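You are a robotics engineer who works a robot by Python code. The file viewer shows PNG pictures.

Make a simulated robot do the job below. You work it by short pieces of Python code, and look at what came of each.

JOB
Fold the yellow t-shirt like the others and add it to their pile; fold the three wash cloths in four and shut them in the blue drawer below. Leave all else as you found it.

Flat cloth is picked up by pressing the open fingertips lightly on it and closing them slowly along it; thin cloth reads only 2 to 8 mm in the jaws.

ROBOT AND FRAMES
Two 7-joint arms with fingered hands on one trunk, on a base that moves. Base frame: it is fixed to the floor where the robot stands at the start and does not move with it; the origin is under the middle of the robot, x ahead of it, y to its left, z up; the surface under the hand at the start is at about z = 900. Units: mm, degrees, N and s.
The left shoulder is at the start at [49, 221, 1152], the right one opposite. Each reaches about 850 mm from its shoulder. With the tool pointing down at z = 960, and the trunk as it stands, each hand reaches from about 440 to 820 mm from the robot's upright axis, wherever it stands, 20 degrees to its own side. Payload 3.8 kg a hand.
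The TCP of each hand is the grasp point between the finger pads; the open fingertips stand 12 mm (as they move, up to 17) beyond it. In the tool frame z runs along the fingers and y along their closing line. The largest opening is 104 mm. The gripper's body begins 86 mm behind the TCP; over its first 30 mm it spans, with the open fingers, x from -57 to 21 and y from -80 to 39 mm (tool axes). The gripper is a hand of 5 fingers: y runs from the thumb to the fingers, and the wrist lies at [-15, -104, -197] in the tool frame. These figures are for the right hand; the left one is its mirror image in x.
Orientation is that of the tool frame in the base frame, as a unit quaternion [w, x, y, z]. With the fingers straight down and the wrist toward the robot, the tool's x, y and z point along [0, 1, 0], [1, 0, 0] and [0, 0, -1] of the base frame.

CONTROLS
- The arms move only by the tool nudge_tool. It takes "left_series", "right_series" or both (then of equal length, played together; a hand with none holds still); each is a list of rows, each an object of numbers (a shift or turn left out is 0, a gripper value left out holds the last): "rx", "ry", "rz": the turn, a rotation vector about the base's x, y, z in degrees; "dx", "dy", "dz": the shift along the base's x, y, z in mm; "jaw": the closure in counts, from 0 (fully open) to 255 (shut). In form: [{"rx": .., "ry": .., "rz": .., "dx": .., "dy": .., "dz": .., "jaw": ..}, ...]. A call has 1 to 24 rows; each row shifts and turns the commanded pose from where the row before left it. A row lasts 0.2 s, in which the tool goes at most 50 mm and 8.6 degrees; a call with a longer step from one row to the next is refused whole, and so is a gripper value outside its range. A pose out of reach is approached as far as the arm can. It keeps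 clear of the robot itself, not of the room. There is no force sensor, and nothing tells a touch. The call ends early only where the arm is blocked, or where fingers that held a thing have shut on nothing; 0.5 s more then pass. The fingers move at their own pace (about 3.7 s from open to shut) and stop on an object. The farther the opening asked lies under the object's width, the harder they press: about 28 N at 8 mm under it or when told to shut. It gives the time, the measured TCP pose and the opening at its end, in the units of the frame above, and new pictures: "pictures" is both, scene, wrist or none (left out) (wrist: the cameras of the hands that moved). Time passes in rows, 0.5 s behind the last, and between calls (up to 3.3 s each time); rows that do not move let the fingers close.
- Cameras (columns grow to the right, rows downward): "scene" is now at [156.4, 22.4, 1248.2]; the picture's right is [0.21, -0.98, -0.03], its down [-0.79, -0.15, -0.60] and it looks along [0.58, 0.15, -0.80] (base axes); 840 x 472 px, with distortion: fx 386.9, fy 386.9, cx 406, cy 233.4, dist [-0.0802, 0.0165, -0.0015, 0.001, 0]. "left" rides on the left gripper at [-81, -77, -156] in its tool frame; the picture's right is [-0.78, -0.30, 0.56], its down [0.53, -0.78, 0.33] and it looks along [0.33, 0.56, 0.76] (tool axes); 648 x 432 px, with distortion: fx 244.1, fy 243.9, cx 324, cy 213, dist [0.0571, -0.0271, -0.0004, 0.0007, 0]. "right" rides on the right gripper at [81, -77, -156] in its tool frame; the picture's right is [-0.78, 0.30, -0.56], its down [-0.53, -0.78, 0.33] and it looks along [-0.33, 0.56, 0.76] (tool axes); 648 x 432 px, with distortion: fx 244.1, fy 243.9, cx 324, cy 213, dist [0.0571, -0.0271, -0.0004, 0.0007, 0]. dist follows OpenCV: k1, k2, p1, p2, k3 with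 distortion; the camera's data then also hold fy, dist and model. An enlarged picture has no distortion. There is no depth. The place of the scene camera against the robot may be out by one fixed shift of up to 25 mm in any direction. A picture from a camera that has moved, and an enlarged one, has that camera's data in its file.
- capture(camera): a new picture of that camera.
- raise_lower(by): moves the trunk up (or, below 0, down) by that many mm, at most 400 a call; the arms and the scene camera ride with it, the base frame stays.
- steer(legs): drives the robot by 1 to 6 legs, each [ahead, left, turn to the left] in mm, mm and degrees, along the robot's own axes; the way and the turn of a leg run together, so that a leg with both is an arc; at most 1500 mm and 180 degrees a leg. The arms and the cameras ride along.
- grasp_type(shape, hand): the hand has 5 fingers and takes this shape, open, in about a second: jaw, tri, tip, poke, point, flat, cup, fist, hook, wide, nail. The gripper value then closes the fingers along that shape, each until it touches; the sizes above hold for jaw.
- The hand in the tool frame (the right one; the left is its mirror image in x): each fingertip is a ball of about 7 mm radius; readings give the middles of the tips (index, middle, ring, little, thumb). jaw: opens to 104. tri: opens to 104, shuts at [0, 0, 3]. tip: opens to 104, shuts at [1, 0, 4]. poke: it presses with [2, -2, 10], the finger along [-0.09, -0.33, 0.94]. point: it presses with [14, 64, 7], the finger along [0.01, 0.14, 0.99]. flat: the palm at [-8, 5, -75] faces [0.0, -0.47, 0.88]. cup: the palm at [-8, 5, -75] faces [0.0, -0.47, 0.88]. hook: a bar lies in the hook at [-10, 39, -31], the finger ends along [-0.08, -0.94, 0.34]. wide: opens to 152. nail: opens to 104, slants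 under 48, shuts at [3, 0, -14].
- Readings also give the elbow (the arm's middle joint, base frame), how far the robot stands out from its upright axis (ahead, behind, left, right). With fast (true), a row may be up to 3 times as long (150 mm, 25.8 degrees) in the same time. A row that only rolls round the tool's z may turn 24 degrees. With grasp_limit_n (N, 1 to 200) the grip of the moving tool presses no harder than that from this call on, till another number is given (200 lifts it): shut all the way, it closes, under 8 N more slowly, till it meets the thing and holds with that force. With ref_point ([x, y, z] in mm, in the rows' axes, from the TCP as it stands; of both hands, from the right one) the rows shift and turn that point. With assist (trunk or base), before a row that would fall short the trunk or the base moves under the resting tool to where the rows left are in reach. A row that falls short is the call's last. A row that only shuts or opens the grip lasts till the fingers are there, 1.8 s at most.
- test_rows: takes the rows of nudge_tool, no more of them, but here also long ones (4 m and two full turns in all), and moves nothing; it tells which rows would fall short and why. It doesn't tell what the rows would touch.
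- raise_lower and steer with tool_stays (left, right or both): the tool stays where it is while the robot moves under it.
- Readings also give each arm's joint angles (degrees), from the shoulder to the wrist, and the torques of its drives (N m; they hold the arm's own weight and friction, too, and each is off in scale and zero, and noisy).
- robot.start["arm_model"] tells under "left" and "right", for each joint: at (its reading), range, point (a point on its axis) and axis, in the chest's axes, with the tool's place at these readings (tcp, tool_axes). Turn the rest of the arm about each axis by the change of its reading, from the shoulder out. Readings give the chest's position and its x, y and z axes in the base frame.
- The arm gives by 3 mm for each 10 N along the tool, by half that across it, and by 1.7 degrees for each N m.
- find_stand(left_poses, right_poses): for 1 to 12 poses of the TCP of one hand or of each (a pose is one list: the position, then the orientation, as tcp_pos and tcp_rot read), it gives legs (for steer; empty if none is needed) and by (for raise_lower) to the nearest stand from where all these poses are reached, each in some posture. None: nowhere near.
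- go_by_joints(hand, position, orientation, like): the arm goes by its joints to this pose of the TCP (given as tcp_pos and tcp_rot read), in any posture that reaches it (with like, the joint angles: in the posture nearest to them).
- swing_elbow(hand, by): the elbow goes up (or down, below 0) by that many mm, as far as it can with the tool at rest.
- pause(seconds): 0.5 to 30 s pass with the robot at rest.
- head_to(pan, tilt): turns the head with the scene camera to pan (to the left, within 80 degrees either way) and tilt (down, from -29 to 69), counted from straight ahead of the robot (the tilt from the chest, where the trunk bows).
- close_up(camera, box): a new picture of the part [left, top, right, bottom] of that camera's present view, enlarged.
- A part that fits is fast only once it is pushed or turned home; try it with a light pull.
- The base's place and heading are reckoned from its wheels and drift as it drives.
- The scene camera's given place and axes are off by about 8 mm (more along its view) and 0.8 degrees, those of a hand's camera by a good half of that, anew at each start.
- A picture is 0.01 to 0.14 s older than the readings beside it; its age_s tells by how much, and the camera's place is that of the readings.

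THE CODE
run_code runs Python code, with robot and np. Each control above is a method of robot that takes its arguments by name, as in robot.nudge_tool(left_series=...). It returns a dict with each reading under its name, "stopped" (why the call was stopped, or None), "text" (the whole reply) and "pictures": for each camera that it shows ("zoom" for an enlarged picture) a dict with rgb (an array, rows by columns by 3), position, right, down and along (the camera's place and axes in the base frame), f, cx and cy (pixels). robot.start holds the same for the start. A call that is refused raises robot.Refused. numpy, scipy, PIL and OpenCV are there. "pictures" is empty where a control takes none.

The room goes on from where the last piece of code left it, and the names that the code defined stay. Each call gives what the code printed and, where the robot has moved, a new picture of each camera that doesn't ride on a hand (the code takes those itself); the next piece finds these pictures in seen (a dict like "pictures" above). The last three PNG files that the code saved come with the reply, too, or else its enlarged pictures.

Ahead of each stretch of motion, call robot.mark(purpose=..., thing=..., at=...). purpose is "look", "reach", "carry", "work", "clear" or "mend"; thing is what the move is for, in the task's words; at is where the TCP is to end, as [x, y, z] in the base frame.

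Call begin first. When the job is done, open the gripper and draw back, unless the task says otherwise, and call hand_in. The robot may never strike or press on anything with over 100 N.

Request:
begin()

```text
The code runs in /workdir/runs/start0.
t: 0.0
left_tcp_pos: [525.5, 287.7, 1017.9]
left_tcp_rot: [0.003, 0.706, 0.708, -0.002]
left_gripper_width: 103.7
left_shape: jaw
left_fingertips: [[-5.7, 57.7, 2.5], [10.5, 58.6, 3.4], [27.9, 60.1, 0.3], [43.1, 57.2, -19.8], [0.3, -58.9, 1.2]]
left_joint angles: [44.4, 41.8, -8.8, 114.6, 42.6, -102.0, 23.3]
left_joint torques: [11.4, 5.02, 5.49, 3.87, -0.16, 0.82, 0.07]
left_elbow: [204.1, 413.0, 992.0]
right_tcp_pos: [445.3, -148.6, 1037.5]
right_tcp_rot: [0.0, 0.708, 0.706, 0.003]
right_gripper_width: 103.7
right_shape: jaw
right_fingertips: [[5.9, 58.4, 3.1], [-11.0, 58.8, 3.6], [-28.5, 59.1, -0.7], [-43.5, 56.6, -19.4], [-0.5, -59.2, 2.0]]
right_joint angles: [84.4, 57.3, -59.7, 132.0, 61.8, -95.7, 66.3]
right_joint torques: [15.01, -1.35, 4.54, 0.16, -0.34, 0.31, -0.27]
right_elbow: [227.1, -452.8, 1125.0]
trunk travel left (down, up): [-229.0, 227.0]
robot x, y, heading: [0.6, -0.4, 0.2]
stands out: [600.0, 330.0, 490.0, 520.0]
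chest position: [9.6, 0.0, 1156.8]
chest axes: [[0.9907, 0.0, -0.1359], [0.0, 1.0, 0.0], [0.1359, 0.0, 0.9907]]
head pan, tilt: [12.3, 45.8]
at 0 s; pictures: scene
```

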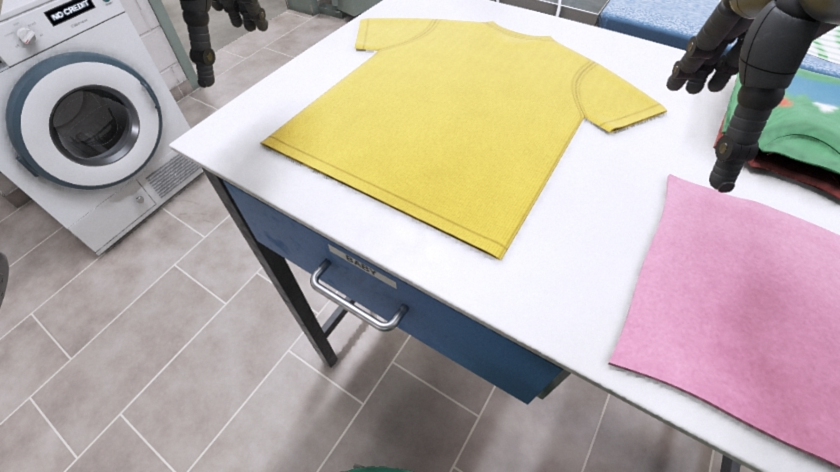

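```python
import numpy as np, cv2, json
from PIL import Image
print(robot.start.keys())
for k,v in robot.start.items():
    if k not in('pictures','text'): print(k,v)
p=robot.start['pictures']['scene']
print({k:v for k,v in p.items() if k!='rgb'})
Image.fromarray(p['rgb']).save('s0.png')
for c in ('left','right'):
    r=robot.capture(camera=c)
    q=r['pictures'][c]
    print({k:v for k,v in q.items() if k!='rgb'})
    Image.fromarray(q['rgb']).save(c+'0.png')
```

```text
dict_keys(['stopped', 'text', 't', 'left_tcp_pos', 'left_tcp_rot', 'left_gripper_width', 'left_shape', 'left_fingertips', 'left_joint angles', 'left_joint torques', 'left_elbow', 'right_tcp_pos', 'right_tcp_rot', 'right_gripper_width', 'right_shape', 'right_fingertips', 'right_joint angles', 'right_joint torques', 'right_elbow', 'trunk travel left (down, up)', 'robot x, y, heading', 'stands out', 'chest position', 'chest axes', 'head pan, tilt', 'pictures', 'arm_model'])
stopped None
t 0.0
left_tcp_pos [525.5, 287.7, 1017.9]
left_tcp_rot [0.003, 0.706, 0.708, -0.002]
left_gripper_width 103.7
left_shape jaw
left_fingertips [[-5.7, 57.7, 2.5], [10.5, 58.6, 3.4], [27.9, 60.1, 0.3], [43.1, 57.2, -19.8], [0.3, -58.9, 1.2]]
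left_joint angles [44.4, 41.8, -8.8, 114.6, 42.6, -102.0, 23.3]
left_joint torques [11.4, 5.02, 5.49, 3.87, -0.16, 0.82, 0.07]
left_elbow [204.1, 413.0, 992.0]
right_tcp_pos [445.3, -148.6, 1037.5]
right_tcp_rot [0.0, 0.708, 0.706, 0.003]
right_gripper_width 103.7
right_shape jaw
right_fingertips [[5.9, 58.4, 3.1], [-11.0, 58.8, 3.6], [-28.5, 59.1, -0.7], [-43.5, 56.6, -19.4], [-0.5, -59.2, 2.0]]
right_joint angles [84.4, 57.3, -59.7, 132.0, 61.8, -95.7, 66.3]
right_joint torques [15.01, -1.35, 4.54, 0.16, -0.34, 0.31, -0.27]
right_elbow [227.1, -452.8, 1125.0]
trunk travel left (down, up) [-229.0, 227.0]
robot x, y, heading [0.6, -0.4, 0.2]
stands out [600.0, 330.0, 490.0, 520.0]
chest position [9.6, 0.0, 1156.8]
chest axes [[0.9907, 0.0, -0.1359], [0.0, 1.0, 0.0], [0.1359, 0.0, 0.9907]]
head pan, tilt [12.3, 45.8]
arm_model {'left': {'at': [44.42, 41.85, -8.78, 114.58, 42.58, -102.01, 23.31], 'range': [[-66.0, 170.0], [-23.0, 147.0], [-147.0, 147.0], [2.0, 144.0], [-164.0, 164.0], [-115.0, 115.0], [-172.0, 172.0]], 'point': [[39.7, 152.1, 0.2], [39.7, 221.1, 0.2], [85.4, 279.5, -46.4], [215.0, 412.5, -136.8], [289.9, 389.1, -61.1], [399.1, 304.1, 113.8], [438.0, 303.9, 74.8]], 'axis': [[0.0, -1.0, 0.0], [0.714, 0.0, 0.7001], [-0.5215, -0.6671, 0.5319], [0.3526, -0.7362, -0.5776], [-0.4896, 0.3809, -0.7844], [-0.28, -0.9206, -0.2723], [-0.7059, 0.0052, 0.7083]], 'slides': [False, False, False, False, False, False, False], 'tcp': [529.7, 287.8, -67.1], 'tool_axes': [[-0.0003, 1.0, -0.0076], [0.9905, 0.0013, 0.1375], [0.1375, -0.0075, -0.9905]]}, 'right': {'at': [84.44, 57.32, -59.7, 132.03, 61.76, -95.72, 66.34], 'range': [[-66.0, 170.0], [-23.0, 147.0], [-147.0, 147.0], [2.0, 144.0], [-164.0, 164.0], [-115.0, 115.0], [-172.0, 172.0]], 'point': [[39.7, -152.1, 0.2], [39.7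, -221.1, 0.2], [86.8, -294.9, -4.3], [219.5, -453.1, -2.2], [269.0, -366.9, 42.5], [316.6, -164.0, 121.9], [355.5, -163.9, 83.0]], 'axis': [[0.0, -1.0, 0.0], [-0.0966, 0.0, -0.9953], [0.5374, -0.8417, -0.0522], [-0.3393, -0.2725, 0.9004], [0.2136, 0.9098, 0.3558], [0.6466, -0.4047, 0.6467], [0.7074, 0.0008, -0.7068]], 'slides': [False, False, False, False, False, False, False], 'tcp': [447.6, -148.7, -58.8], 'tool_axes': [[0.002, 1.0, 0.0031], [0.9902, -0.0024, 0.1396], [0.1396, 0.0028, -0.9902]]}}
{'position': array([ 156.4,   22.4, 1248.2]), 'right': array([ 0.2105, -0.9772, -0.0288]), 'down': array([-0.7885, -0.1522, -0.5959]), 'along': array([ 0.5779,  0.1482, -0.8026]), 'f': 386.9, 'cx': 406.0, 'cy': 233.4, 'fy': 386.9, 'dist': array([-0.0802,  0.0165, -0.0015,  0.001 ,  0.    ]), 'model': 'radial', 'age_s': 0.023}
{'position': array([ 447.4,  209.1, 1174.3]), 'right': array([-0.2952, -0.7815, -0.5496]), 'down': array([-0.7781,  0.5306, -0.3365]), 'along': array([ 0.5546,  0.3283, -0.7647]), 'f': 244.1, 'cx': 324.0, 'cy': 213.0, 'fy': 243.9, 'dist': array([ 0.0571, -0.0271, -0.0004,  0.0007,  0.    ]), 'model': 'radial', 'age_s': 0.033}
{'position': array([ 367.6,  -68.5, 1193.5]), 'right': array([ 0.2935, -0.7777,  0.5559]), 'down': array([-0.7773, -0.5327, -0.3346]), 'along': array([ 0.5563, -0.3339, -0.7609]), 'f': 244.1, 'cx': 324.0, 'cy': 213.0, 'fy': 243.9, 'dist': array([ 0.0571, -0.0271, -0.0004,  0.0007,  0.    ]), 'model': 'radial', 'age_s': 0.038}
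at 0 s; pictures: s0.png, left0.png, right0.png
```

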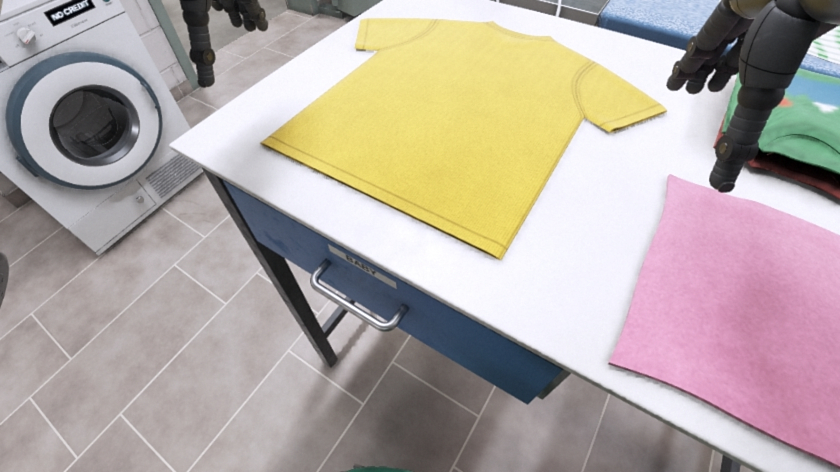

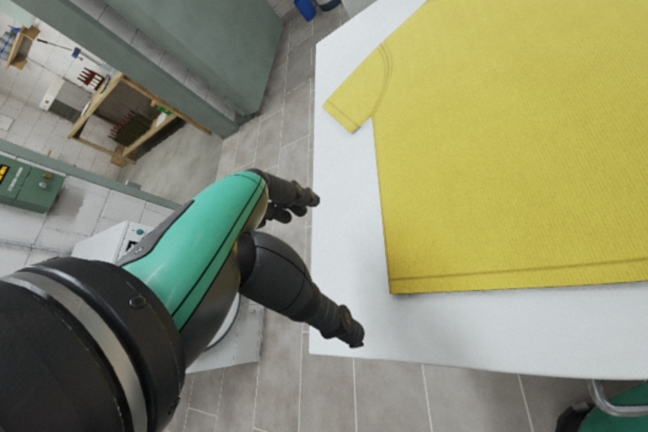

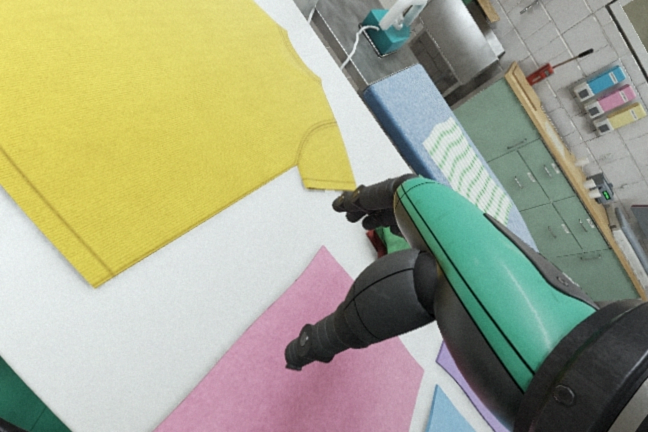

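```python
S0=robot.start['pictures']['scene']
L0=robot.capture(camera='left')['pictures']['left']
R0=robot.capture(camera='right')['pictures']['right']
robot.mark(purpose='look',thing='pile and wash cloths',at=[445,-149,1037])
r=robot.head_to(pan=-42,tilt=42)
S1=r['pictures']['scene']
print(r['text'])
Image.fromarray(S1['rgb']).save('s1.png')
```

```text
t: 1.6
left_tcp_pos: [525.5, 287.7, 1017.9]
left_tcp_rot: [0.003, 0.706, 0.708, -0.002]
left_gripper_width: 103.7
left_shape: jaw
left_fingertips: [[-5.7, 57.7, 2.5], [10.5, 58.6, 3.4], [27.9, 60.1, 0.3], [43.1, 57.2, -19.8], [0.3, -58.9, 1.2]]
left_joint angles: [44.4, 41.8, -8.8, 114.6, 42.6, -102.0, 23.3]
left_joint torques: [11.47, 4.81, 5.19, 3.78, -0.23, 0.8, 0.05]
left_elbow: [204.1, 413.0, 992.0]
right_tcp_pos: [445.3, -148.6, 1037.5]
right_tcp_rot: [0.0, 0.708, 0.706, 0.003]
right_gripper_width: 103.7
right_shape: jaw
right_fingertips: [[5.9, 58.4, 3.1], [-11.0, 58.8, 3.6], [-28.5, 59.1, -0.7], [-43.5, 56.6, -19.4], [-0.5, -59.2, 2.0]]
right_joint angles: [84.4, 57.3, -59.7, 132.0, 61.8, -95.7, 66.3]
right_joint torques: [14.93, -1.24, 4.61, -0.03, -0.3, 0.31, -0.3]
right_elbow: [227.1, -452.8, 1125.0]
trunk travel left (down, up): [-229.0, 227.0]
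robot x, y, heading: [0.6, -0.4, 0.2]
stands out: [600.0, 330.0, 490.0, 520.0]
chest position: [9.6, 0.0, 1156.8]
chest axes: [[0.9907, 0.0, -0.1359], [0.0, 1.0, 0.0], [0.1359, 0.0, 0.9907]]
head pan, tilt: [-42.0, 42.0]
at 2 s; pictures: scene, s1.png
```

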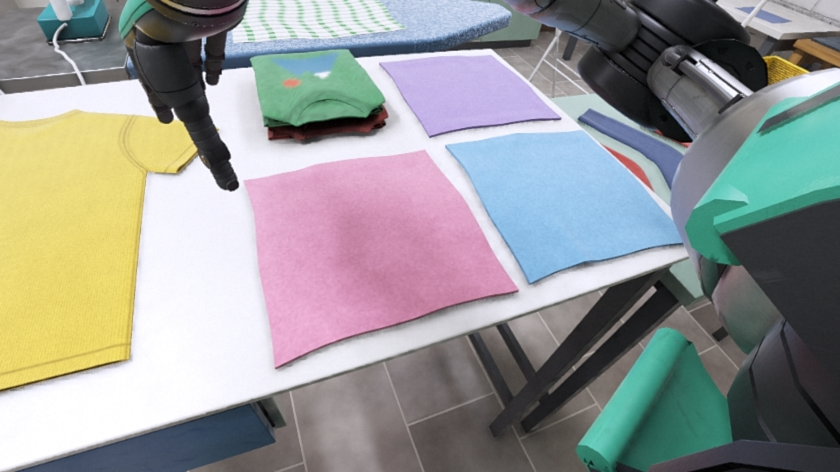

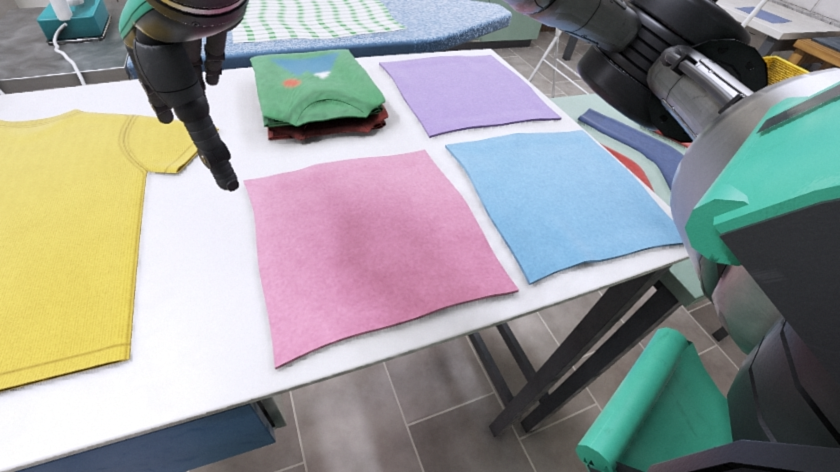

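```python
def ray(p,u,v):
    d=p.get('dist',None)
    fx=p['f'];fy=p.get('fy',fx)
    if d is not None and np.any(d):
        K=np.array([[fx,0,p['cx']],[0,fy,p['cy']],[0,0,1.]])
        x,y=cv2.undistortPointsIter(np.array([[[u,v]]],float),K,np.array(d,float),None,None,(3,100,1e-9))[0,0]
    else: x=(u-p['cx'])/fx;y=(v-p['cy'])/fy
    w=x*np.array(p['right'])+y*np.array(p['down'])+np.array(p['along'])
    return np.array(p['position'],float),w/np.linalg.norm(w)
def onz(p,u,v,z=900):
    o,w=ray(p,u,v);return o+w*(z-o[2])/w[2]
def proj(p,P):
    P=np.asarray(P,float)-np.array(p['position'])
    z=P@np.array(p['along']);x=P@np.array(p['right'])/z;y=P@np.array(p['down'])/z
    d=p.get('dist',None)
    if d is not None:
        k1,k2,p1,p2,k3=d;r2=x*x+y*y;f=1+k1*r2+k2*r2*r2+k3*r2**3
        bad=(r2>3.2)|(z<0)
        x,y=x*f+2*p1*x*y+p2*(r2+2*x*x),y*f+p1*(r2+2*y*y)+2*p2*x*y
        x=np.where(bad,-99,x)
    return np.stack([x*p['f']+p['cx'],y*p.get('fy',p['f'])+p['cy']],-1)
def tri(obs):
    A=np.zeros((3,3));b=np.zeros(3);rs=[]
    for p,u,v in obs:
        o,w=ray(p,u,v);M=np.eye(3)-np.outer(w,w);A+=M;b+=M@o;rs.append((o,M))
    X=np.linalg.solve(A,b)
    return X.round(1),[round(float(np.linalg.norm(M@(X-o))),1) for o,M in rs]
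def top(p,xr,yr,z=900,s=1.0,grid=50,name=None):
    xs=np.arange(xr[1],xr[0],-1/s);ys=np.arange(yr[1],yr[0],-1/s)
    X,Y=np.meshgrid(xs,ys,indexing='ij')
    uv=proj(p,np.stack([X,Y,np.full_like(X,z)],-1)).astype(np.float32)
    im=cv2.remap(np.ascontiguousarray(p['rgb']),uv[...,0],uv[...,1],cv2.INTER_CUBIC)
    if grid:
        ov=im.copy()
        for x in range(int(np.ceil(xr[0]/grid))*grid,int(xr[1])+1,grid):
            r=int((xr[1]-x)*s);cv2.line(ov,(0,r),(im.shape[1],r),(0,0,0),1)
        for y in range(int(np.ceil(yr[0]/grid))*grid,int(yr[1])+1,grid):
            c=int((yr[1]-y)*s);cv2.line(ov,(c,0),(c,im.shape[0]),(0,0,0),1)
        im=cv2.addWeighted(im,0.75,ov,0.25,0)
        for x in range(int(np.ceil(xr[0]/grid))*grid,int(xr[1])+1,grid):
            r=int((xr[1]-x)*s);cv2.putText(im,str(x),(2,r-2),0,0.38,(255,0,0),1)
        for y in range(int(np.ceil(yr[0]/grid))*grid,int(yr[1])+1,grid):
            c=int((yr[1]-y)*s);cv2.putText(im,str(y),(c+2,12),0,0.38,(255,0,0),1)
    if name: Image.fromarray(im).save(name)
    return im
z=robot.close_up(camera='scene',box=[235,35,405,150])
Z1=z['pictures']['zoom'];Image.fromarray(Z1['rgb']).save('pile.png')
top(S1,(100,1000),(-950,350),name='t1.png');top(S0,(100,1000),(-500,700),name='t0.png');
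print(tri([(S0,262,143),(L0,391,294)]),tri([(S0,502,259),(R0,96,288),(S1,130,359)]),tri([(S0,669,175),(R0,323,245),(S1,245,181)]))
print(tri([(S0,170,145),(L0,309,353)]),tri([(S0,356,49),(L0,351,134)]),tri([(S0,608,132),(R0,304,189)]))
```

```text
(array([495. , 285.4, 930.2]), [8.4, 8.4]) (array([377.3, -16.3, 924.7]), [1.7, 10.2, 11.6]) (array([ 500.5, -185.2,  953.7]), [1.6, 2.4, 2.9])
(array([478.4, 412.2, 919.2]), [14.5, 14.5]) (array([693.1, 228.5, 951. ]), [4.7, 4.7]) (array([ 558.3, -131.5,  953.6]), [4.9, 4.9])
at 2 s; pictures: pile.png, t1.png, t0.png
```

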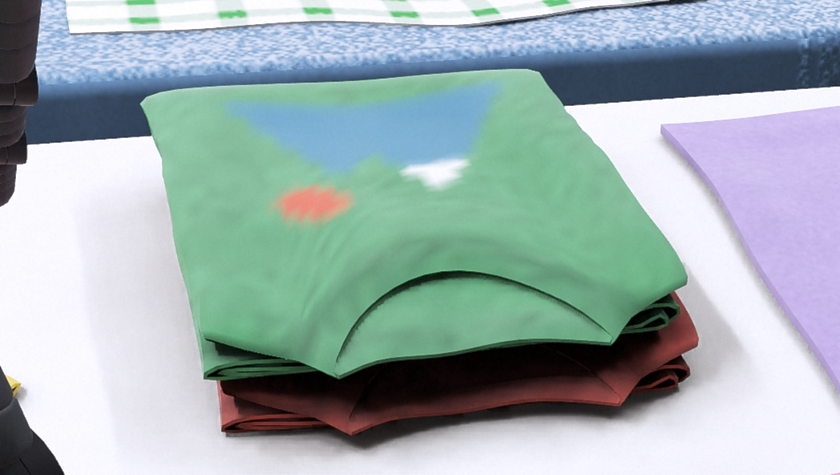

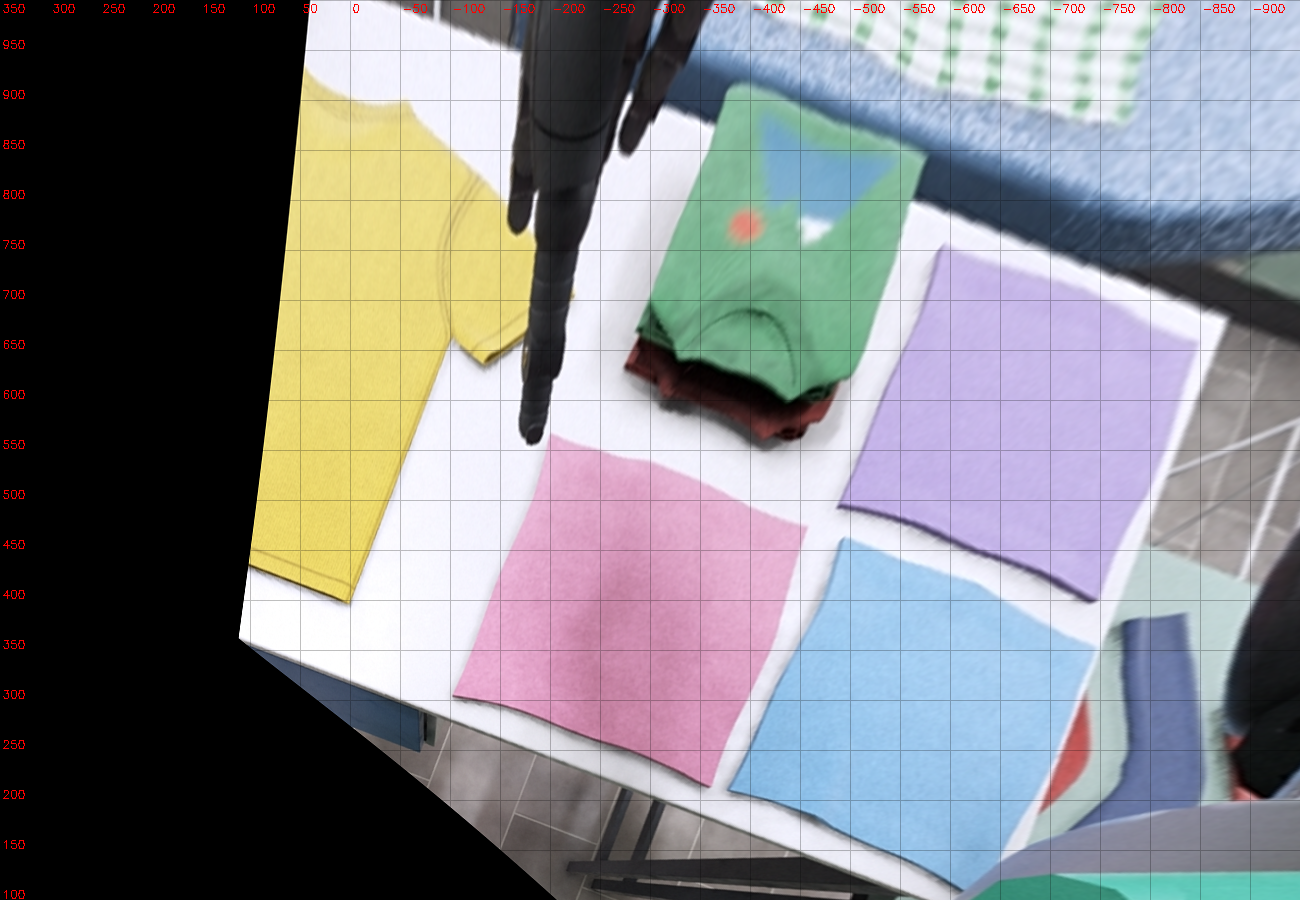

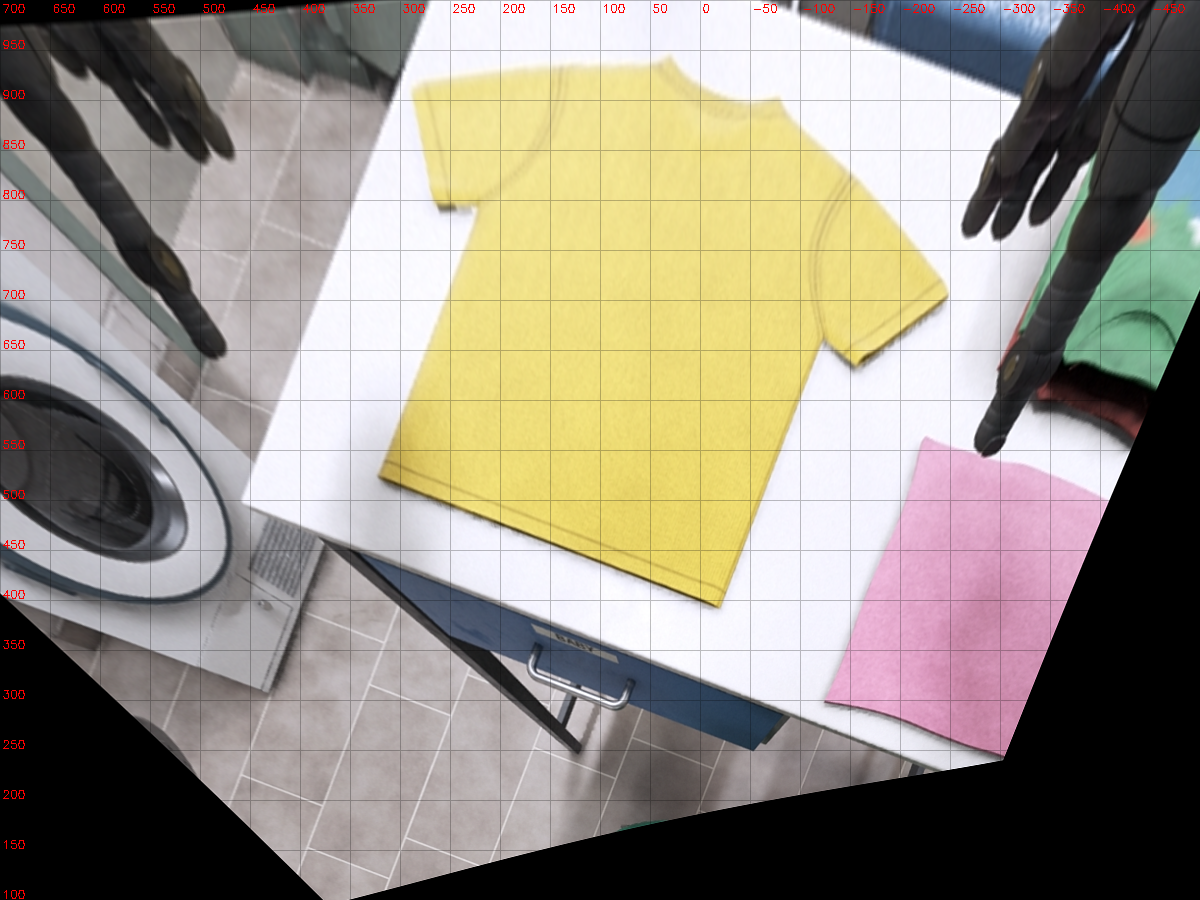

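```python
def crops(p,pts,name,h=14,s=7,cols=6):
    ims=[]
    for i,(u,v) in enumerate(pts):
        M=np.array([[s,0,-(u-h)*s],[0,s,-(v-h)*s]],float)
        im=cv2.warpAffine(np.ascontiguousarray(p['rgb']),M,(2*h*s,2*h*s),flags=cv2.INTER_CUBIC)
        c=h*s
        cv2.line(im,(c-5,c),(c+5,c),(255,0,0),1);cv2.line(im,(c,c-5),(c,c+5),(255,0,0),1)
        cv2.putText(im,f'{u:.1f},{v:.1f}',(2,12),0,0.45,(255,0,0),1)
        cv2.rectangle(im,(0,0),(2*c-1,2*c-1),(0,0,0),1)
        ims.append(im)
    while len(ims)%cols: ims.append(np.zeros_like(ims[0]))
    im=np.vstack([np.hstack(ims[i:i+cols]) for i in range(0,len(ims),cols)])
    if name: Image.fromarray(im).save(name)
    return im
a=crops(S0,[(262,143),(502,259),(669,175),(610,363),(170,145),(356,49),(361,20),(608,132),(667,111),(585,119),(491,22),(551,37),(206,78),(722,183),(675,82),(263,24),(378,51)],'a.png')
b=crops(S1,[(130,359),(245,181),(276,367),(179,173),(148,172),(78,110),(426,150),(445,145),(429,137),(518,291),(529,284),(229,183)],'b.png')
c=np.vstack([crops(L0,[(391,294),(309,353),(351,134),(322,106),(372,117),(316,44)],None),crops(R0,[(96,288),(323,245),(304,189),(298,166),(286,31),(321,81),(423,371),(437,384),(436,361),(296,355),(340,204)],None)])
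Image.fromarray(c).save('c.png')
```

```text
at 2 s; pictures: a.png, b.png, c.png
```

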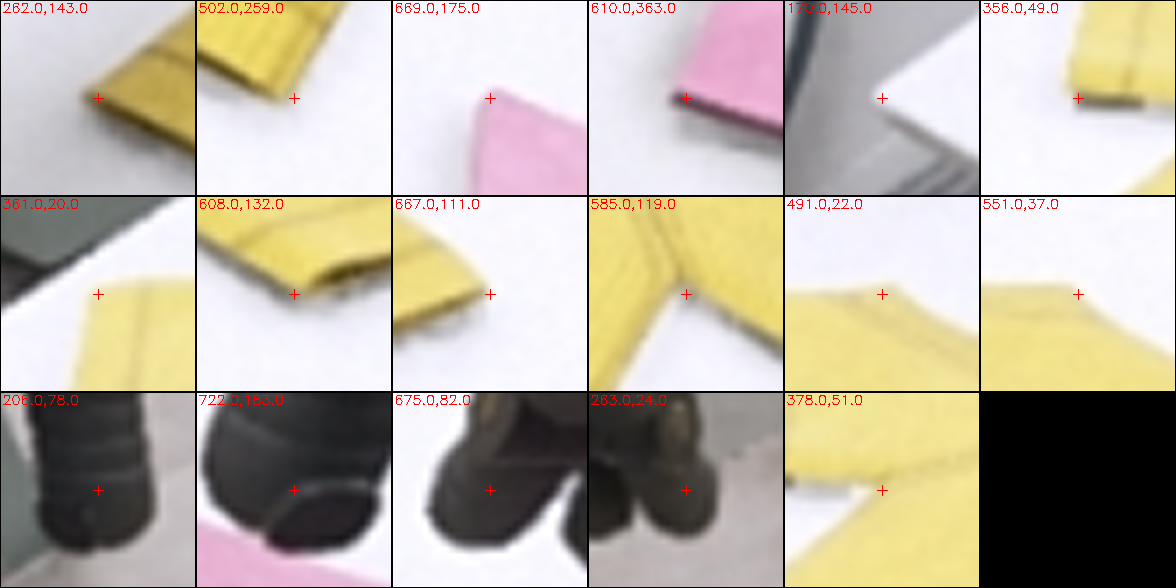

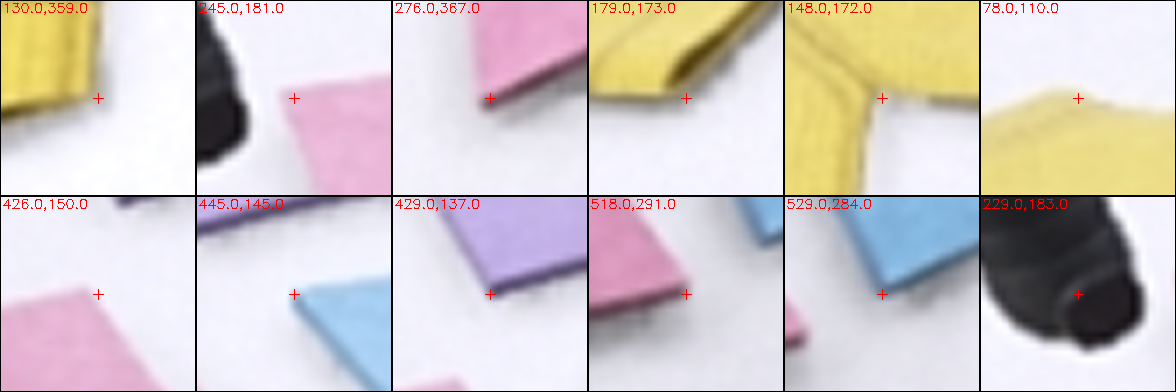

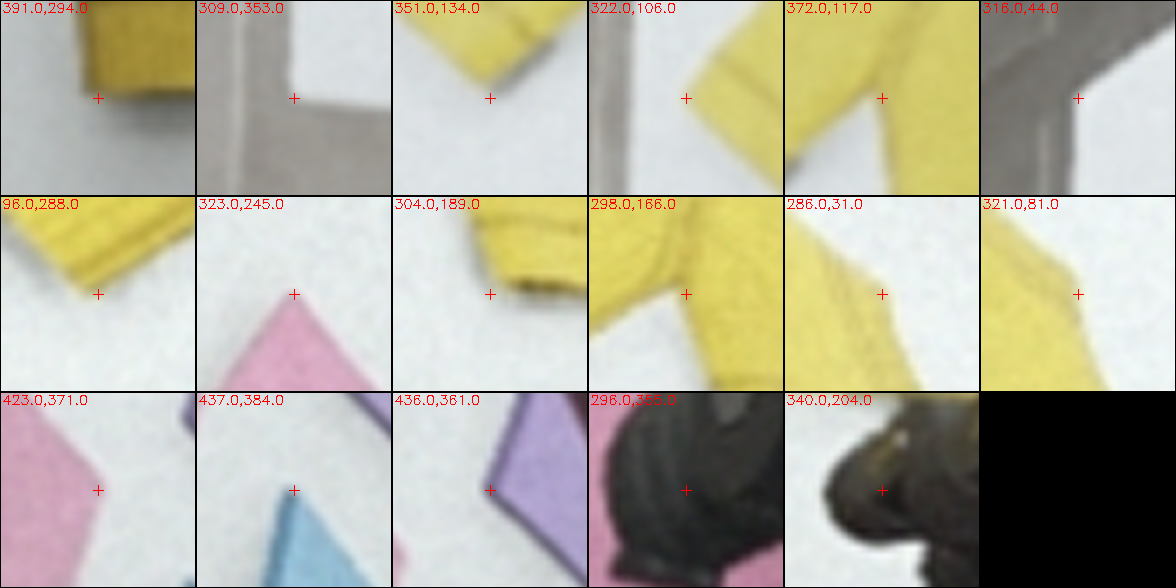

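```python
from scipy.optimize import least_squares
from scipy.spatial.transform import Rotation as Rot
def qR(q): return Rot.from_quat([q[1],q[2],q[3],q[0]]).as_matrix()
def Rq(R):
    q=Rot.from_matrix(R).as_quat();return [q[3],q[0],q[1],q[2]]
def tips(r,h):
    return np.array(r[h+'_tcp_pos'])+np.array(r[h+'_fingertips'])@qR(r[h+'_tcp_rot']).T
def adj(p,c,tw=np.zeros(3)):
    q=dict(p);R=np.array([p['right'],p['down'],p['along']]).T
    q['position']=np.array(p['position'])+R@c[:3]+tw
    R2=R@Rot.from_rotvec(np.radians(c[3:6])).as_matrix()
    q['right'],q['down'],q['along']=R2.T
    return q
V={'S0':('scene',S0),'S1':('scene',S1),'L0':('left',L0),'R0':('right',R0)}
OBS={
'hemL':[('S0',260,142.5),('L0',389,293.3)],
'hemR':[('S0',500.5,259.3),('S1',128.7,358.7),('R0',94,288)],
'pFL':[('S0',669,173.7),('S1',243,180.2),('R0',323,244.5)],
'pNL':[('S0',608.3,362.5),('S1',275.2,367.3)],
'tab':[('S0',168.5,145),('L0',308.3,353.3)],
'slL1':[('S0',354.5,48.5),('L0',350.5,132.7)],
'slL2':[('S0',359.7,18.5),('L0',322,106)],
'apL':[('S0',378,50.5),('L0',371,116)],
'slR1':[('S0',608,132),('S1',177.5,172.7),('R0',305.5,187.7)],
'apR':[('S0',584,117.5),('S1',146.7,171.5),('R0',297.3,165)],
'colL':[('S0',492,20.7),('R0',286.5,30)],
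'colR':[('S0',549.5,35.7),('S1',76,108.7),('R0',320.5,78)],
'pFR':[('S1',424.5,149),('R0',423.7,369)],
'bFL':[('S1',444.5,144.5),('R0',436.7,383.5)],
'vNL':[('S1',429.5,136),('R0',436,360.5)],
}
tl=tips(robot.start,'left');tr=tips(robot.start,'right')
KN=[('S0',206,79,tl[4]),('S0',722,182,tr[4]),('S1',228,181,tr[4]),('S0',674,83,tr[0]),('S0',262.5,25,tl[0])]
for k in KN: print(k[:3],proj(V[k[0]][1],k[3]))
print(proj(R0,tr),proj(L0,tl))
names=list(OBS)
def cams(x):
    C={'scene':x[0:6],'left':x[6:12],'right':x[12:18]}
    return {k:adj(p,C[c],x[18:21] if c=='scene' else np.zeros(3)) for k,(c,p) in V.items()}
def res(x):
    C=cams(x);r=[];zt=x[21]
    for i,n in enumerate(names):
        P=x[22+3*i:25+3*i]
        for v,u,w in OBS[n]: r+=list((proj(C[v],P)-[u,w])/0.7)
        r.append((P[2]-zt-(0 if n=='tab' else 4))/(0.3 if n=='tab' else 2))
    for v,u,w,P in KN: r+=list((proj(C[v],P)-[u,w])/4)
    r+=list(x[0:3]/8)+list(x[3:6]/0.7)+list(x[6:9]/4)+list(x[9:12]/0.6)+list(x[12:15]/4)+list(x[15:18]/0.6)+list(x[18:21]/14)
    r.append((zt-900)/30)
    return np.array(r)
x0=np.zeros(22+3*len(names));x0[21]=900
for i,n in enumerate(names): x0[22+3*i:25+3*i]=onz(V[OBS[n][0][0]][1],*OBS[n][0][1:])
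s=least_squares(res,x0);X=s.x
np.set_printoptions(precision=1,suppress=True,linewidth=150)
print(s.cost,X[:6],X[6:12],X[12:18],X[18:21],X[21])
print(np.sqrt(np.diag(np.linalg.inv(s.jac.T@s.jac)))[:22])
for i,n in enumerate(names): print(n,X[22+3*i:25+3*i])
print(s.fun)
```

```text
('S0', 206, 79) [231.46981834  96.20264811]
('S0', 722, 182) [701.4987388  195.56999462]
('S1', 228, 181) [249.15701083 193.05508297]
('S0', 674, 83) [663.5134573  103.23181795]
('S0', 262.5, 25) [280.56893632  43.6238661 ]
[[334.46323472 198.60481389]
 [348.05068136 208.55599374]
 [364.81485331 216.80672353]
 [390.66724741 221.26979734]
 [292.65620679 340.67408736]] [[313.03292488 198.08408439]
 [300.07683812 207.38951627]
 [283.94441731 214.99407439]
 [257.03475902 219.25152886]
 [354.71190284 338.68533166]]
14.86401671327442 [ 4.9 -4.5 13.5 -0.1  0.3  0.5] [-0.9 -0.5 -7.9  0.4 -0.1  0.1] [-2.6 -5.5  5.5 -0.  -0.2 -0.7] [  2.7  -1.9 -20.2] 900.1232317455608
[1.4 5.2 4.9 0.2 0.3 0.2 3.2 2.8 2.8 0.4 0.5 0.4 2.7 2.  2.5 0.3 0.4 0.3 3.5 3.2 7.1 3.6]
hemL [506.2 287.5 903.5]
hemR [383.2 -20.8 904.8]
pFL [ 534.1 -205.5  906. ]
pNL [ 298.6 -115.1  904.3]
tab [486.6 414.8 900.1]
slL1 [749.1 233.2 903.9]
slL2 [851.7 253.2 905. ]
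apL [750.4 194.3 902.9]
slR1 [ 602.  -146.2  902.6]
apR [ 627.  -117.2  903.3]
colL [880.1  20.1 904.2]
colR [843.5 -78.3 903.6]
pFR [ 448.  -439.2  904.9]
bFL [ 438.2 -470.8  905.2]
vNL [ 468.9 -469.6  903.7]
[ 0.  -0.2  0.1  0.1 -0.3 -0.3  0.4  0.1 -0.4 -0.1 -0.1  0.3 -0.6  0.2  0.6  0.1  0.4 -0.3  0.9 -0.  -0.   0.1  0.   0.1  0.3 -0.  -0.2  0.2 -0.
 -0.3  0.1  0.1 -0.2 -0.1  0.3  0.6 -0.5 -0.1  0.5 -0.5 -0.4  0.4 -0.2 -0.6  0.9  0.2 -0.9  0.2  0.1  0.1 -0.7  0.2 -0.7  0.6 -0.4 -1.3  0.  -0.4
 -0.1 -0.1  0.   0.1  0.   0.1 -0.1 -0.7  0.1  0.5  0.6 -0.3  0.2  0.2 -0.  -0.2  0.4  0.3  0.4  0.1 -0.4  0.6 -0.2  0.1  0.3  0.1 -0.2  0.2  0.4
 -0.1 -0.6 -0.2 -0.1  0.1 -0.2 -0.1  0.3  0.6 -0.6  1.7 -0.2  0.4  0.6 -0.2 -0.1 -2.   0.6 -0.2  0.2 -0.7 -1.4  1.4 -0.  -0.3 -1.2  0.2 -0.1 -1.4
  0. ]
at 2 s; pictures: none, as the robot has not moved
```

```python
CAL={'scene':X[0:6].copy(),'left':X[6:12].copy(),'right':X[12:18].copy()};TW=X[18:21].copy()
def fix(p,c):
    return adj(p,CAL[c],TW if c=='scene' else np.zeros(3))
S0c,S1c,L0c,R0c=fix(S0,'scene'),fix(S1,'scene'),fix(L0,'left'),fix(R0,'right')
e=[onz(S0c,168.5,145),onz(S0c,570,371),onz(S1c,262,398),onz(S1c,686,258),onz(S1c,492,49),onz(L0c,315,43),onz(S1c,240,68)]
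for q in e: print(q)
d=e[3]-e[0];TH=np.degrees(np.arctan2(d[0],-d[1]));print(TH)
O=np.array([0,0,0.]);
def setframe(th):
    global RT
    RT=Rot.from_euler('z',th,degrees=True).as_matrix()
setframe(TH)
def T2B(P): return np.asarray(P,float)@RT.T
def B2T(P): return np.asarray(P,float)@RT
def inT(p):
    q=dict(p)
    for k in('position','right','down','along'): q[k]=B2T(p[k])
    return q
for q in e: print(B2T(q))
top(inT(S0c),(200,950),(-300,650),z=903,name='t0.png',s=1.2);top(inT(S1c),(200,950),(-650,300),z=903,name='t1.png',s=1.2);
for i,n in enumerate(names): print(n,B2T(X[22+3*i:25+3*i]))
```

```text
[486.5 415.2 900. ]
[287.7 -85.  900. ]
[284.3 -93.3 900. ]
[ 102.  -560.7  900. ]
[ 636.2 -831.8  900. ]
[1050.4  201.5  900. ]
[ 831.3 -342.6  900. ]
-21.502626844478417
[300.5 564.6 900. ]
[298.8  26.4 900. ]
[298.8  17.4 900. ]
[ 300.5 -484.3  900. ]
[ 896.8 -540.8  900. ]
[903.5 572.5 900. ]
[899. -14. 900.]
hemL [365.6 453.1 903.5]
hemR [364.1 121.1 904.8]
pFL [572.3   4.5 906. ]
pNL [320.    2.4 904.3]
tab [300.7 564.3 900.1]
slL1 [611.5 491.6 903.9]
slL2 [699.7 547.7 905. ]
apL [627.  455.8 902.9]
slR1 [613.7  84.7 902.6]
apR [626.3 120.7 903.3]
colL [811.5 341.3 904.2]
colR [813.5 236.4 903.6]
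pFR [ 577.8 -244.4  904.9]
bFL [ 580.3 -277.4  905.2]
vNL [ 608.4 -265.   903.7]
at 2 s; pictures: t0.png, t1.png
```

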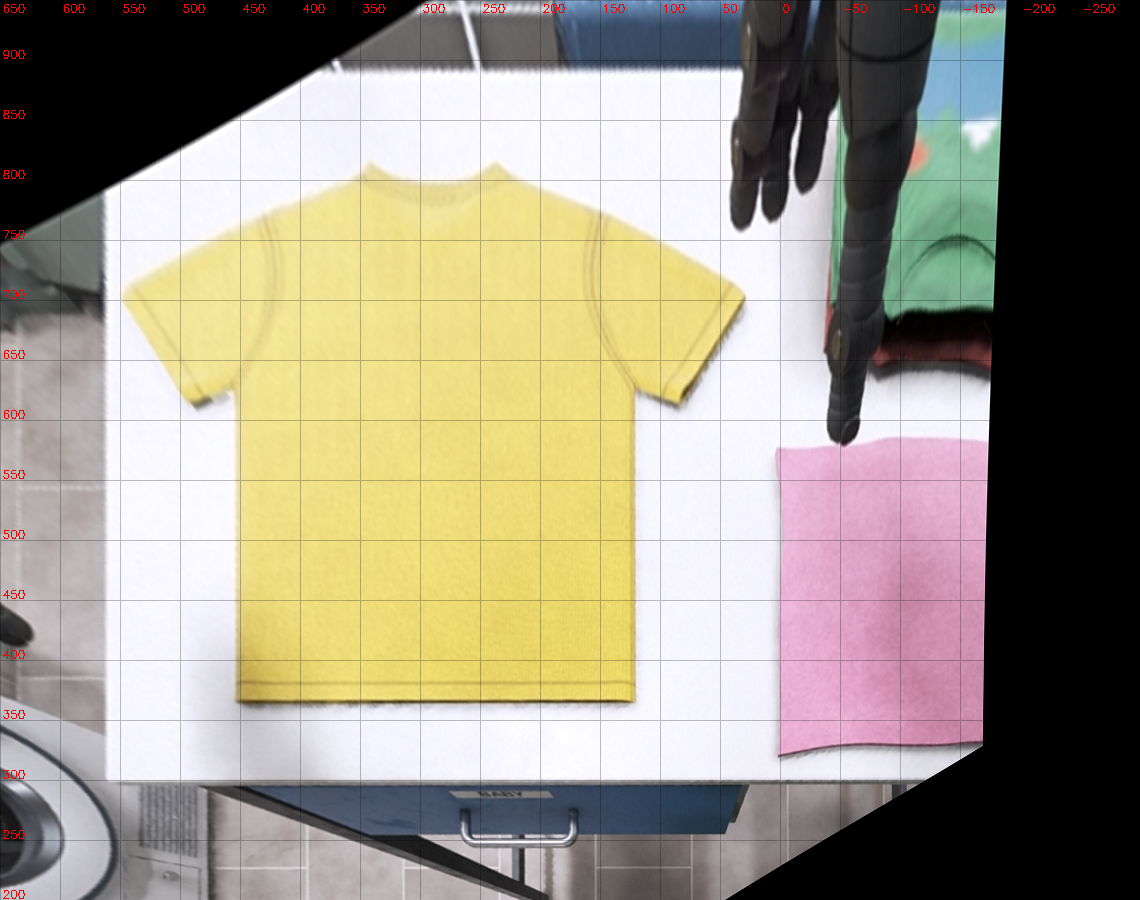

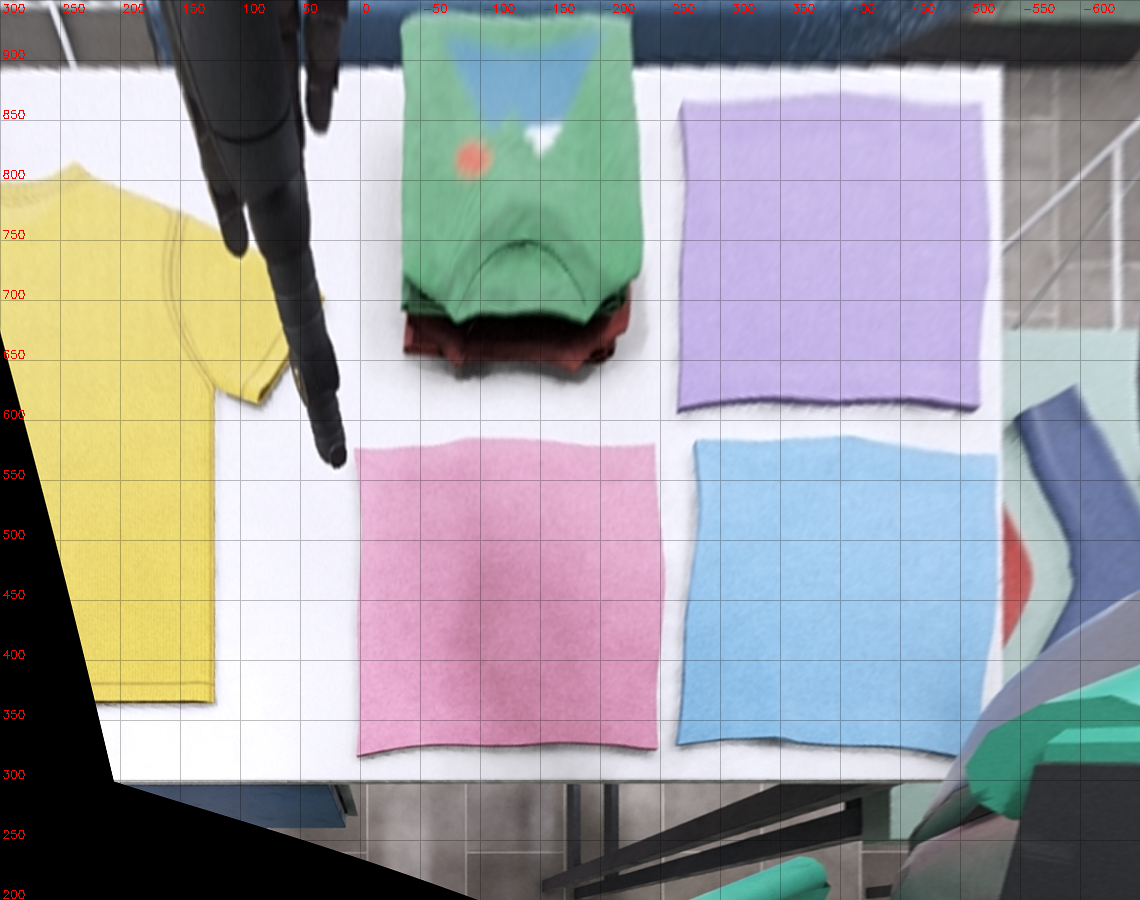

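```python
AM=robot.start['arm_model']
def fk(h,q):
    m=AM[h];R=np.eye(3);t=np.zeros(3);P=[];A=[]
    for i in range(7):
        a=np.array(m['axis'][i]);a=a/np.linalg.norm(a);p=np.array(m['point'][i])
        P.append(R@p+t);A.append(R@a)
        Ri=Rot.from_rotvec(a*np.radians(q[i]-m['at'][i])).as_matrix()
        t=R@(p-Ri@p)+t;R=R@Ri
    return R@np.array(m['tcp'])+t,R@np.array(m['tool_axes']).T,np.array(P),np.array(A)
def ik(h,p,R,q0,it=80):
    rg=np.array(AM[h]['range']);q=np.array(q0,float)
    for k in range(it):
        t,Rr,P,A=fk(h,q)
        e=np.r_[p-t,200*Rot.from_matrix(R@Rr.T).as_rotvec()]
        if np.linalg.norm(e)<0.3:break
        J=np.vstack([np.cross(A,t-P).T,200*A.T])
        w=np.ones(7)
        for _ in range(3):
            Jw=J*w;dq=w*(Jw.T@np.linalg.solve(Jw@Jw.T+400*np.eye(6),e))
            hit=((q<=rg[:,0]+3)&(dq<0))|((q>=rg[:,1]-3)&(dq>0))
            if not hit.any():break
            w[hit]=0
        dq=np.degrees(dq);dq*=min(1,15/max(1e-6,abs(dq).max()))
        q=np.clip(q+dq,rg[:,0]+3,rg[:,1]-3)
    return q,np.linalg.norm(e),P
R_DOWN=np.array([[0,1,0],[1,0,0],[0,0,-1.]]).T
def ori(yaw,pitch=0,roll=0):
    # table frame: yaw of the closing line from +a; pitch about tool x, roll about tool y
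    return Rot.from_euler('z',yaw,degrees=True).as_matrix()@R_DOWN@Rot.from_euler('x',pitch,degrees=True).as_matrix()@Rot.from_euler('y',roll,degrees=True).as_matrix()
CH_P=np.array([9.6,0,1156.8]);CH_R=np.array(robot.start['chest axes']).T
def chk(h,stand,pT,RTl,q0=None):
    Rz=Rot.from_euler('z',stand[2],degrees=True).as_matrix()
    p=CH_R.T@(Rz.T@(np.array(pT,float)-[stand[0],stand[1],0])-CH_P);R=CH_R.T@Rz.T@RTl
    q,e,P=ik(h,p,R,AM[h]['at'] if q0 is None else q0)
    PT=(P@CH_R.T+CH_P)@Rz.T+[stand[0],stand[1],0]
    return q,e,PT
for st in [(0,287,0),(40,287,0),(80,287,0)]:
    print(st)
    for h,p,y in [('left',(680,515,912),-58),('left',(680,235,925),-58),('right',(390,430,912),90),('right',(390,320,920),90),('left',(765,360,915),-80),('left',(765,360,915),-45),('left',(765,360,915),0),('left',(400,360,930),-80),('left',(400,360,930),0)]:
        q,e,P=chk(h,st,p,ori(y));print(h,p,y,round(e),q,P[3],P[5])
z=robot.close_up(camera='scene',box=[250,95,330,145]);Image.fromarray(z['pictures']['zoom']['rgb']).save('a.png')
z=robot.close_up(camera='scene',box=[325,90,405,140]);Image.fromarray(z['pictures']['zoom']['rgb']).save('b.png')
z=robot.close_up(camera='left',box=[340,230,480,320]);Image.fromarray(z['pictures']['zoom']['rgb']).save('c.png')
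```

```text
(0, 287, 0)
left (680, 515, 912) -58 0 [ 73.1  21.  -26.   42.9  63.8 -82.  -55.7] [ 311.9  600.5 1059.8] [ 637.3  611.5 1109.3]
left (680, 235, 925) -58 0 [ 82.2  -7.4 -37.8  29.3  55.7 -67.9 -36. ] [ 331.9  452.3 1096.9] [ 637.1  331.5 1122.3]
right (390, 430, 912) 90 0 [ 78.3  16.6 -77.3 100.5  79.1 -63.4 -10.6] [ 322.8   10.2 1061.7] [ 404.9  325.5 1109.2]
right (390, 320, 920) 90 0 [ 74.8  36.6 -71.6 114.2  85.8 -65.6 -18.2] [ 283.8  -85.7 1062.1] [ 404.9  215.5 1117.2]
left (765, 360, 915) -80 67 [ 91.5  -2.8 -32.3   5.   66.7 -69.8 -80.4] [ 339.4  500.  1110.4] [ 666.6  462.6 1107.8]
left (765, 360, 915) -45 26 [ 85.1   0.4 -37.5  20.   57.4 -59.3 -38.2] [ 339.5  467.7 1143.4] [ 665.7  442.  1106.4]
left (765, 360, 915) 0 3 [ 89.2  -8.8 -36.4  10.9  23.4 -54.4  18.8] [ 335.1  445.8 1132.6] [ 656.2  375.9 1111.3]
left (400, 360, 930) -80 0 [ 37.4  32.4 -25.7 122.6  70.9 -94.1 -24.9] [197.5 653.6 944.5] [ 396.6  465.4 1127.3]
left (400, 360, 930) 0 0 [  40.8   29.5  -44.8  137.7   18.8 -112.    56.9] [210.6 633.6 941.3] [ 295.4  375.3 1127. ]
(40, 287, 0)
left (680, 515, 912) -58 0 [ 62.4  27.3 -23.7  63.2  65.4 -85.1 -47.3] [ 320.6  631.4 1020.3] [ 637.   611.4 1109.3]
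left (680, 235, 925) -58 0 [ 71.6   0.8 -40.5  55.4  53.1 -74.  -24.1] [ 361.2  492.9 1043. ] [ 637.1  331.5 1122.3]
right (390, 430, 912) 90 0 [ 77.6  18.  -78.6 108.5  75.1 -63.5  -3.2] [ 360.1    3.3 1058.1] [ 404.9  325.4 1109.2]
right (390, 320, 920) 90 0 [ 73.8  39.1 -72.4 122.5  82.4 -65.  -11.8] [ 315.9  -96.3 1060.3] [ 404.9  215.5 1117.2]
left (765, 360, 915) -80 38 [ 91.8  -2.6 -33.    5.   67.8 -74.  -79.6] [ 379.7  501.2 1111.9] [ 706.9  464.8 1110.8]
left (765, 360, 915) -45 0 [ 82.3   1.7 -33.   26.5  53.  -65.9 -35.7] [ 377.3  500.6 1097.6] [ 701.5  444.4 1112.3]
left (765, 360, 915) 0 0 [ 73.    3.2 -38.6  49.6  20.5 -71.8  27.5] [ 364.3  505.7 1050.1] [ 660.1  375.  1112.2]
left (400, 360, 930) -80 0 [ 32.1  34.8 -23.9 131.2  70.7 -94.2 -21.1] [215.3 664.7 938. ] [ 396.6  465.4 1127.3]
left (400, 360, 930) 0 13 [  56.9   37.6  -60.2  141.    32.4 -112.    75. ] [ 285.4  665.9 1001.1] [ 310.3  364.1 1130.5]
(80, 287, 0)
left (680, 515, 912) -58 0 [ 54.   32.1 -20.9  77.7  67.  -86.9 -41.6] [330.9 654.1 996.5] [ 637.3  611.5 1109.3]
left (680, 235, 925) -58 0 [ 65.4   5.7 -41.6  71.3  51.5 -77.7 -16.7] [ 387.8  517.2 1013.6] [ 637.1  331.5 1122.3]
right (390, 430, 912) 90 0 [ 77.   18.5 -80.1 115.7  70.8 -64.1   4.2] [ 398.3    0.8 1054.8] [ 405.   325.5 1109.2]
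right (390, 320, 920) 90 0 [ 72.7  40.8 -73.3 130.3  78.5 -64.9  -5.2] [ 349.5 -103.6 1057.8] [ 404.9  215.4 1117.2]
left (765, 360, 915) -80 8 [ 89.3  -0.7 -32.9  10.9  68.  -78.9 -76.4] [ 421.2  488.2 1133.1] [ 749.1  465.9 1112.4]
left (765, 360, 915) -45 0 [ 70.   10.6 -34.4  54.9  51.2 -73.1 -23.5] [ 397.   545.1 1038.1] [ 701.7  444.4 1112.3]
left (765, 360, 915) 0 0 [ 65.7   8.6 -39.   67.3  19.8 -79.5  31.7] [ 388.   533.2 1016. ] [ 660.3  375.  1112.2]
left (400, 360, 930) -80 0 [ 26.5  36.7 -22.  139.5  70.  -94.4 -17.6] [232.1 673.8 932.4] [ 396.6  465.4 1127.3]
left (400, 360, 930) 0 35 [  75.8   36.8  -76.4  141.    46.4 -112.    91.1] [ 364.3  660.1 1064.1] [ 333.   340.  1135.1]
at 2 s; pictures: a.png, b.png, c.png
```

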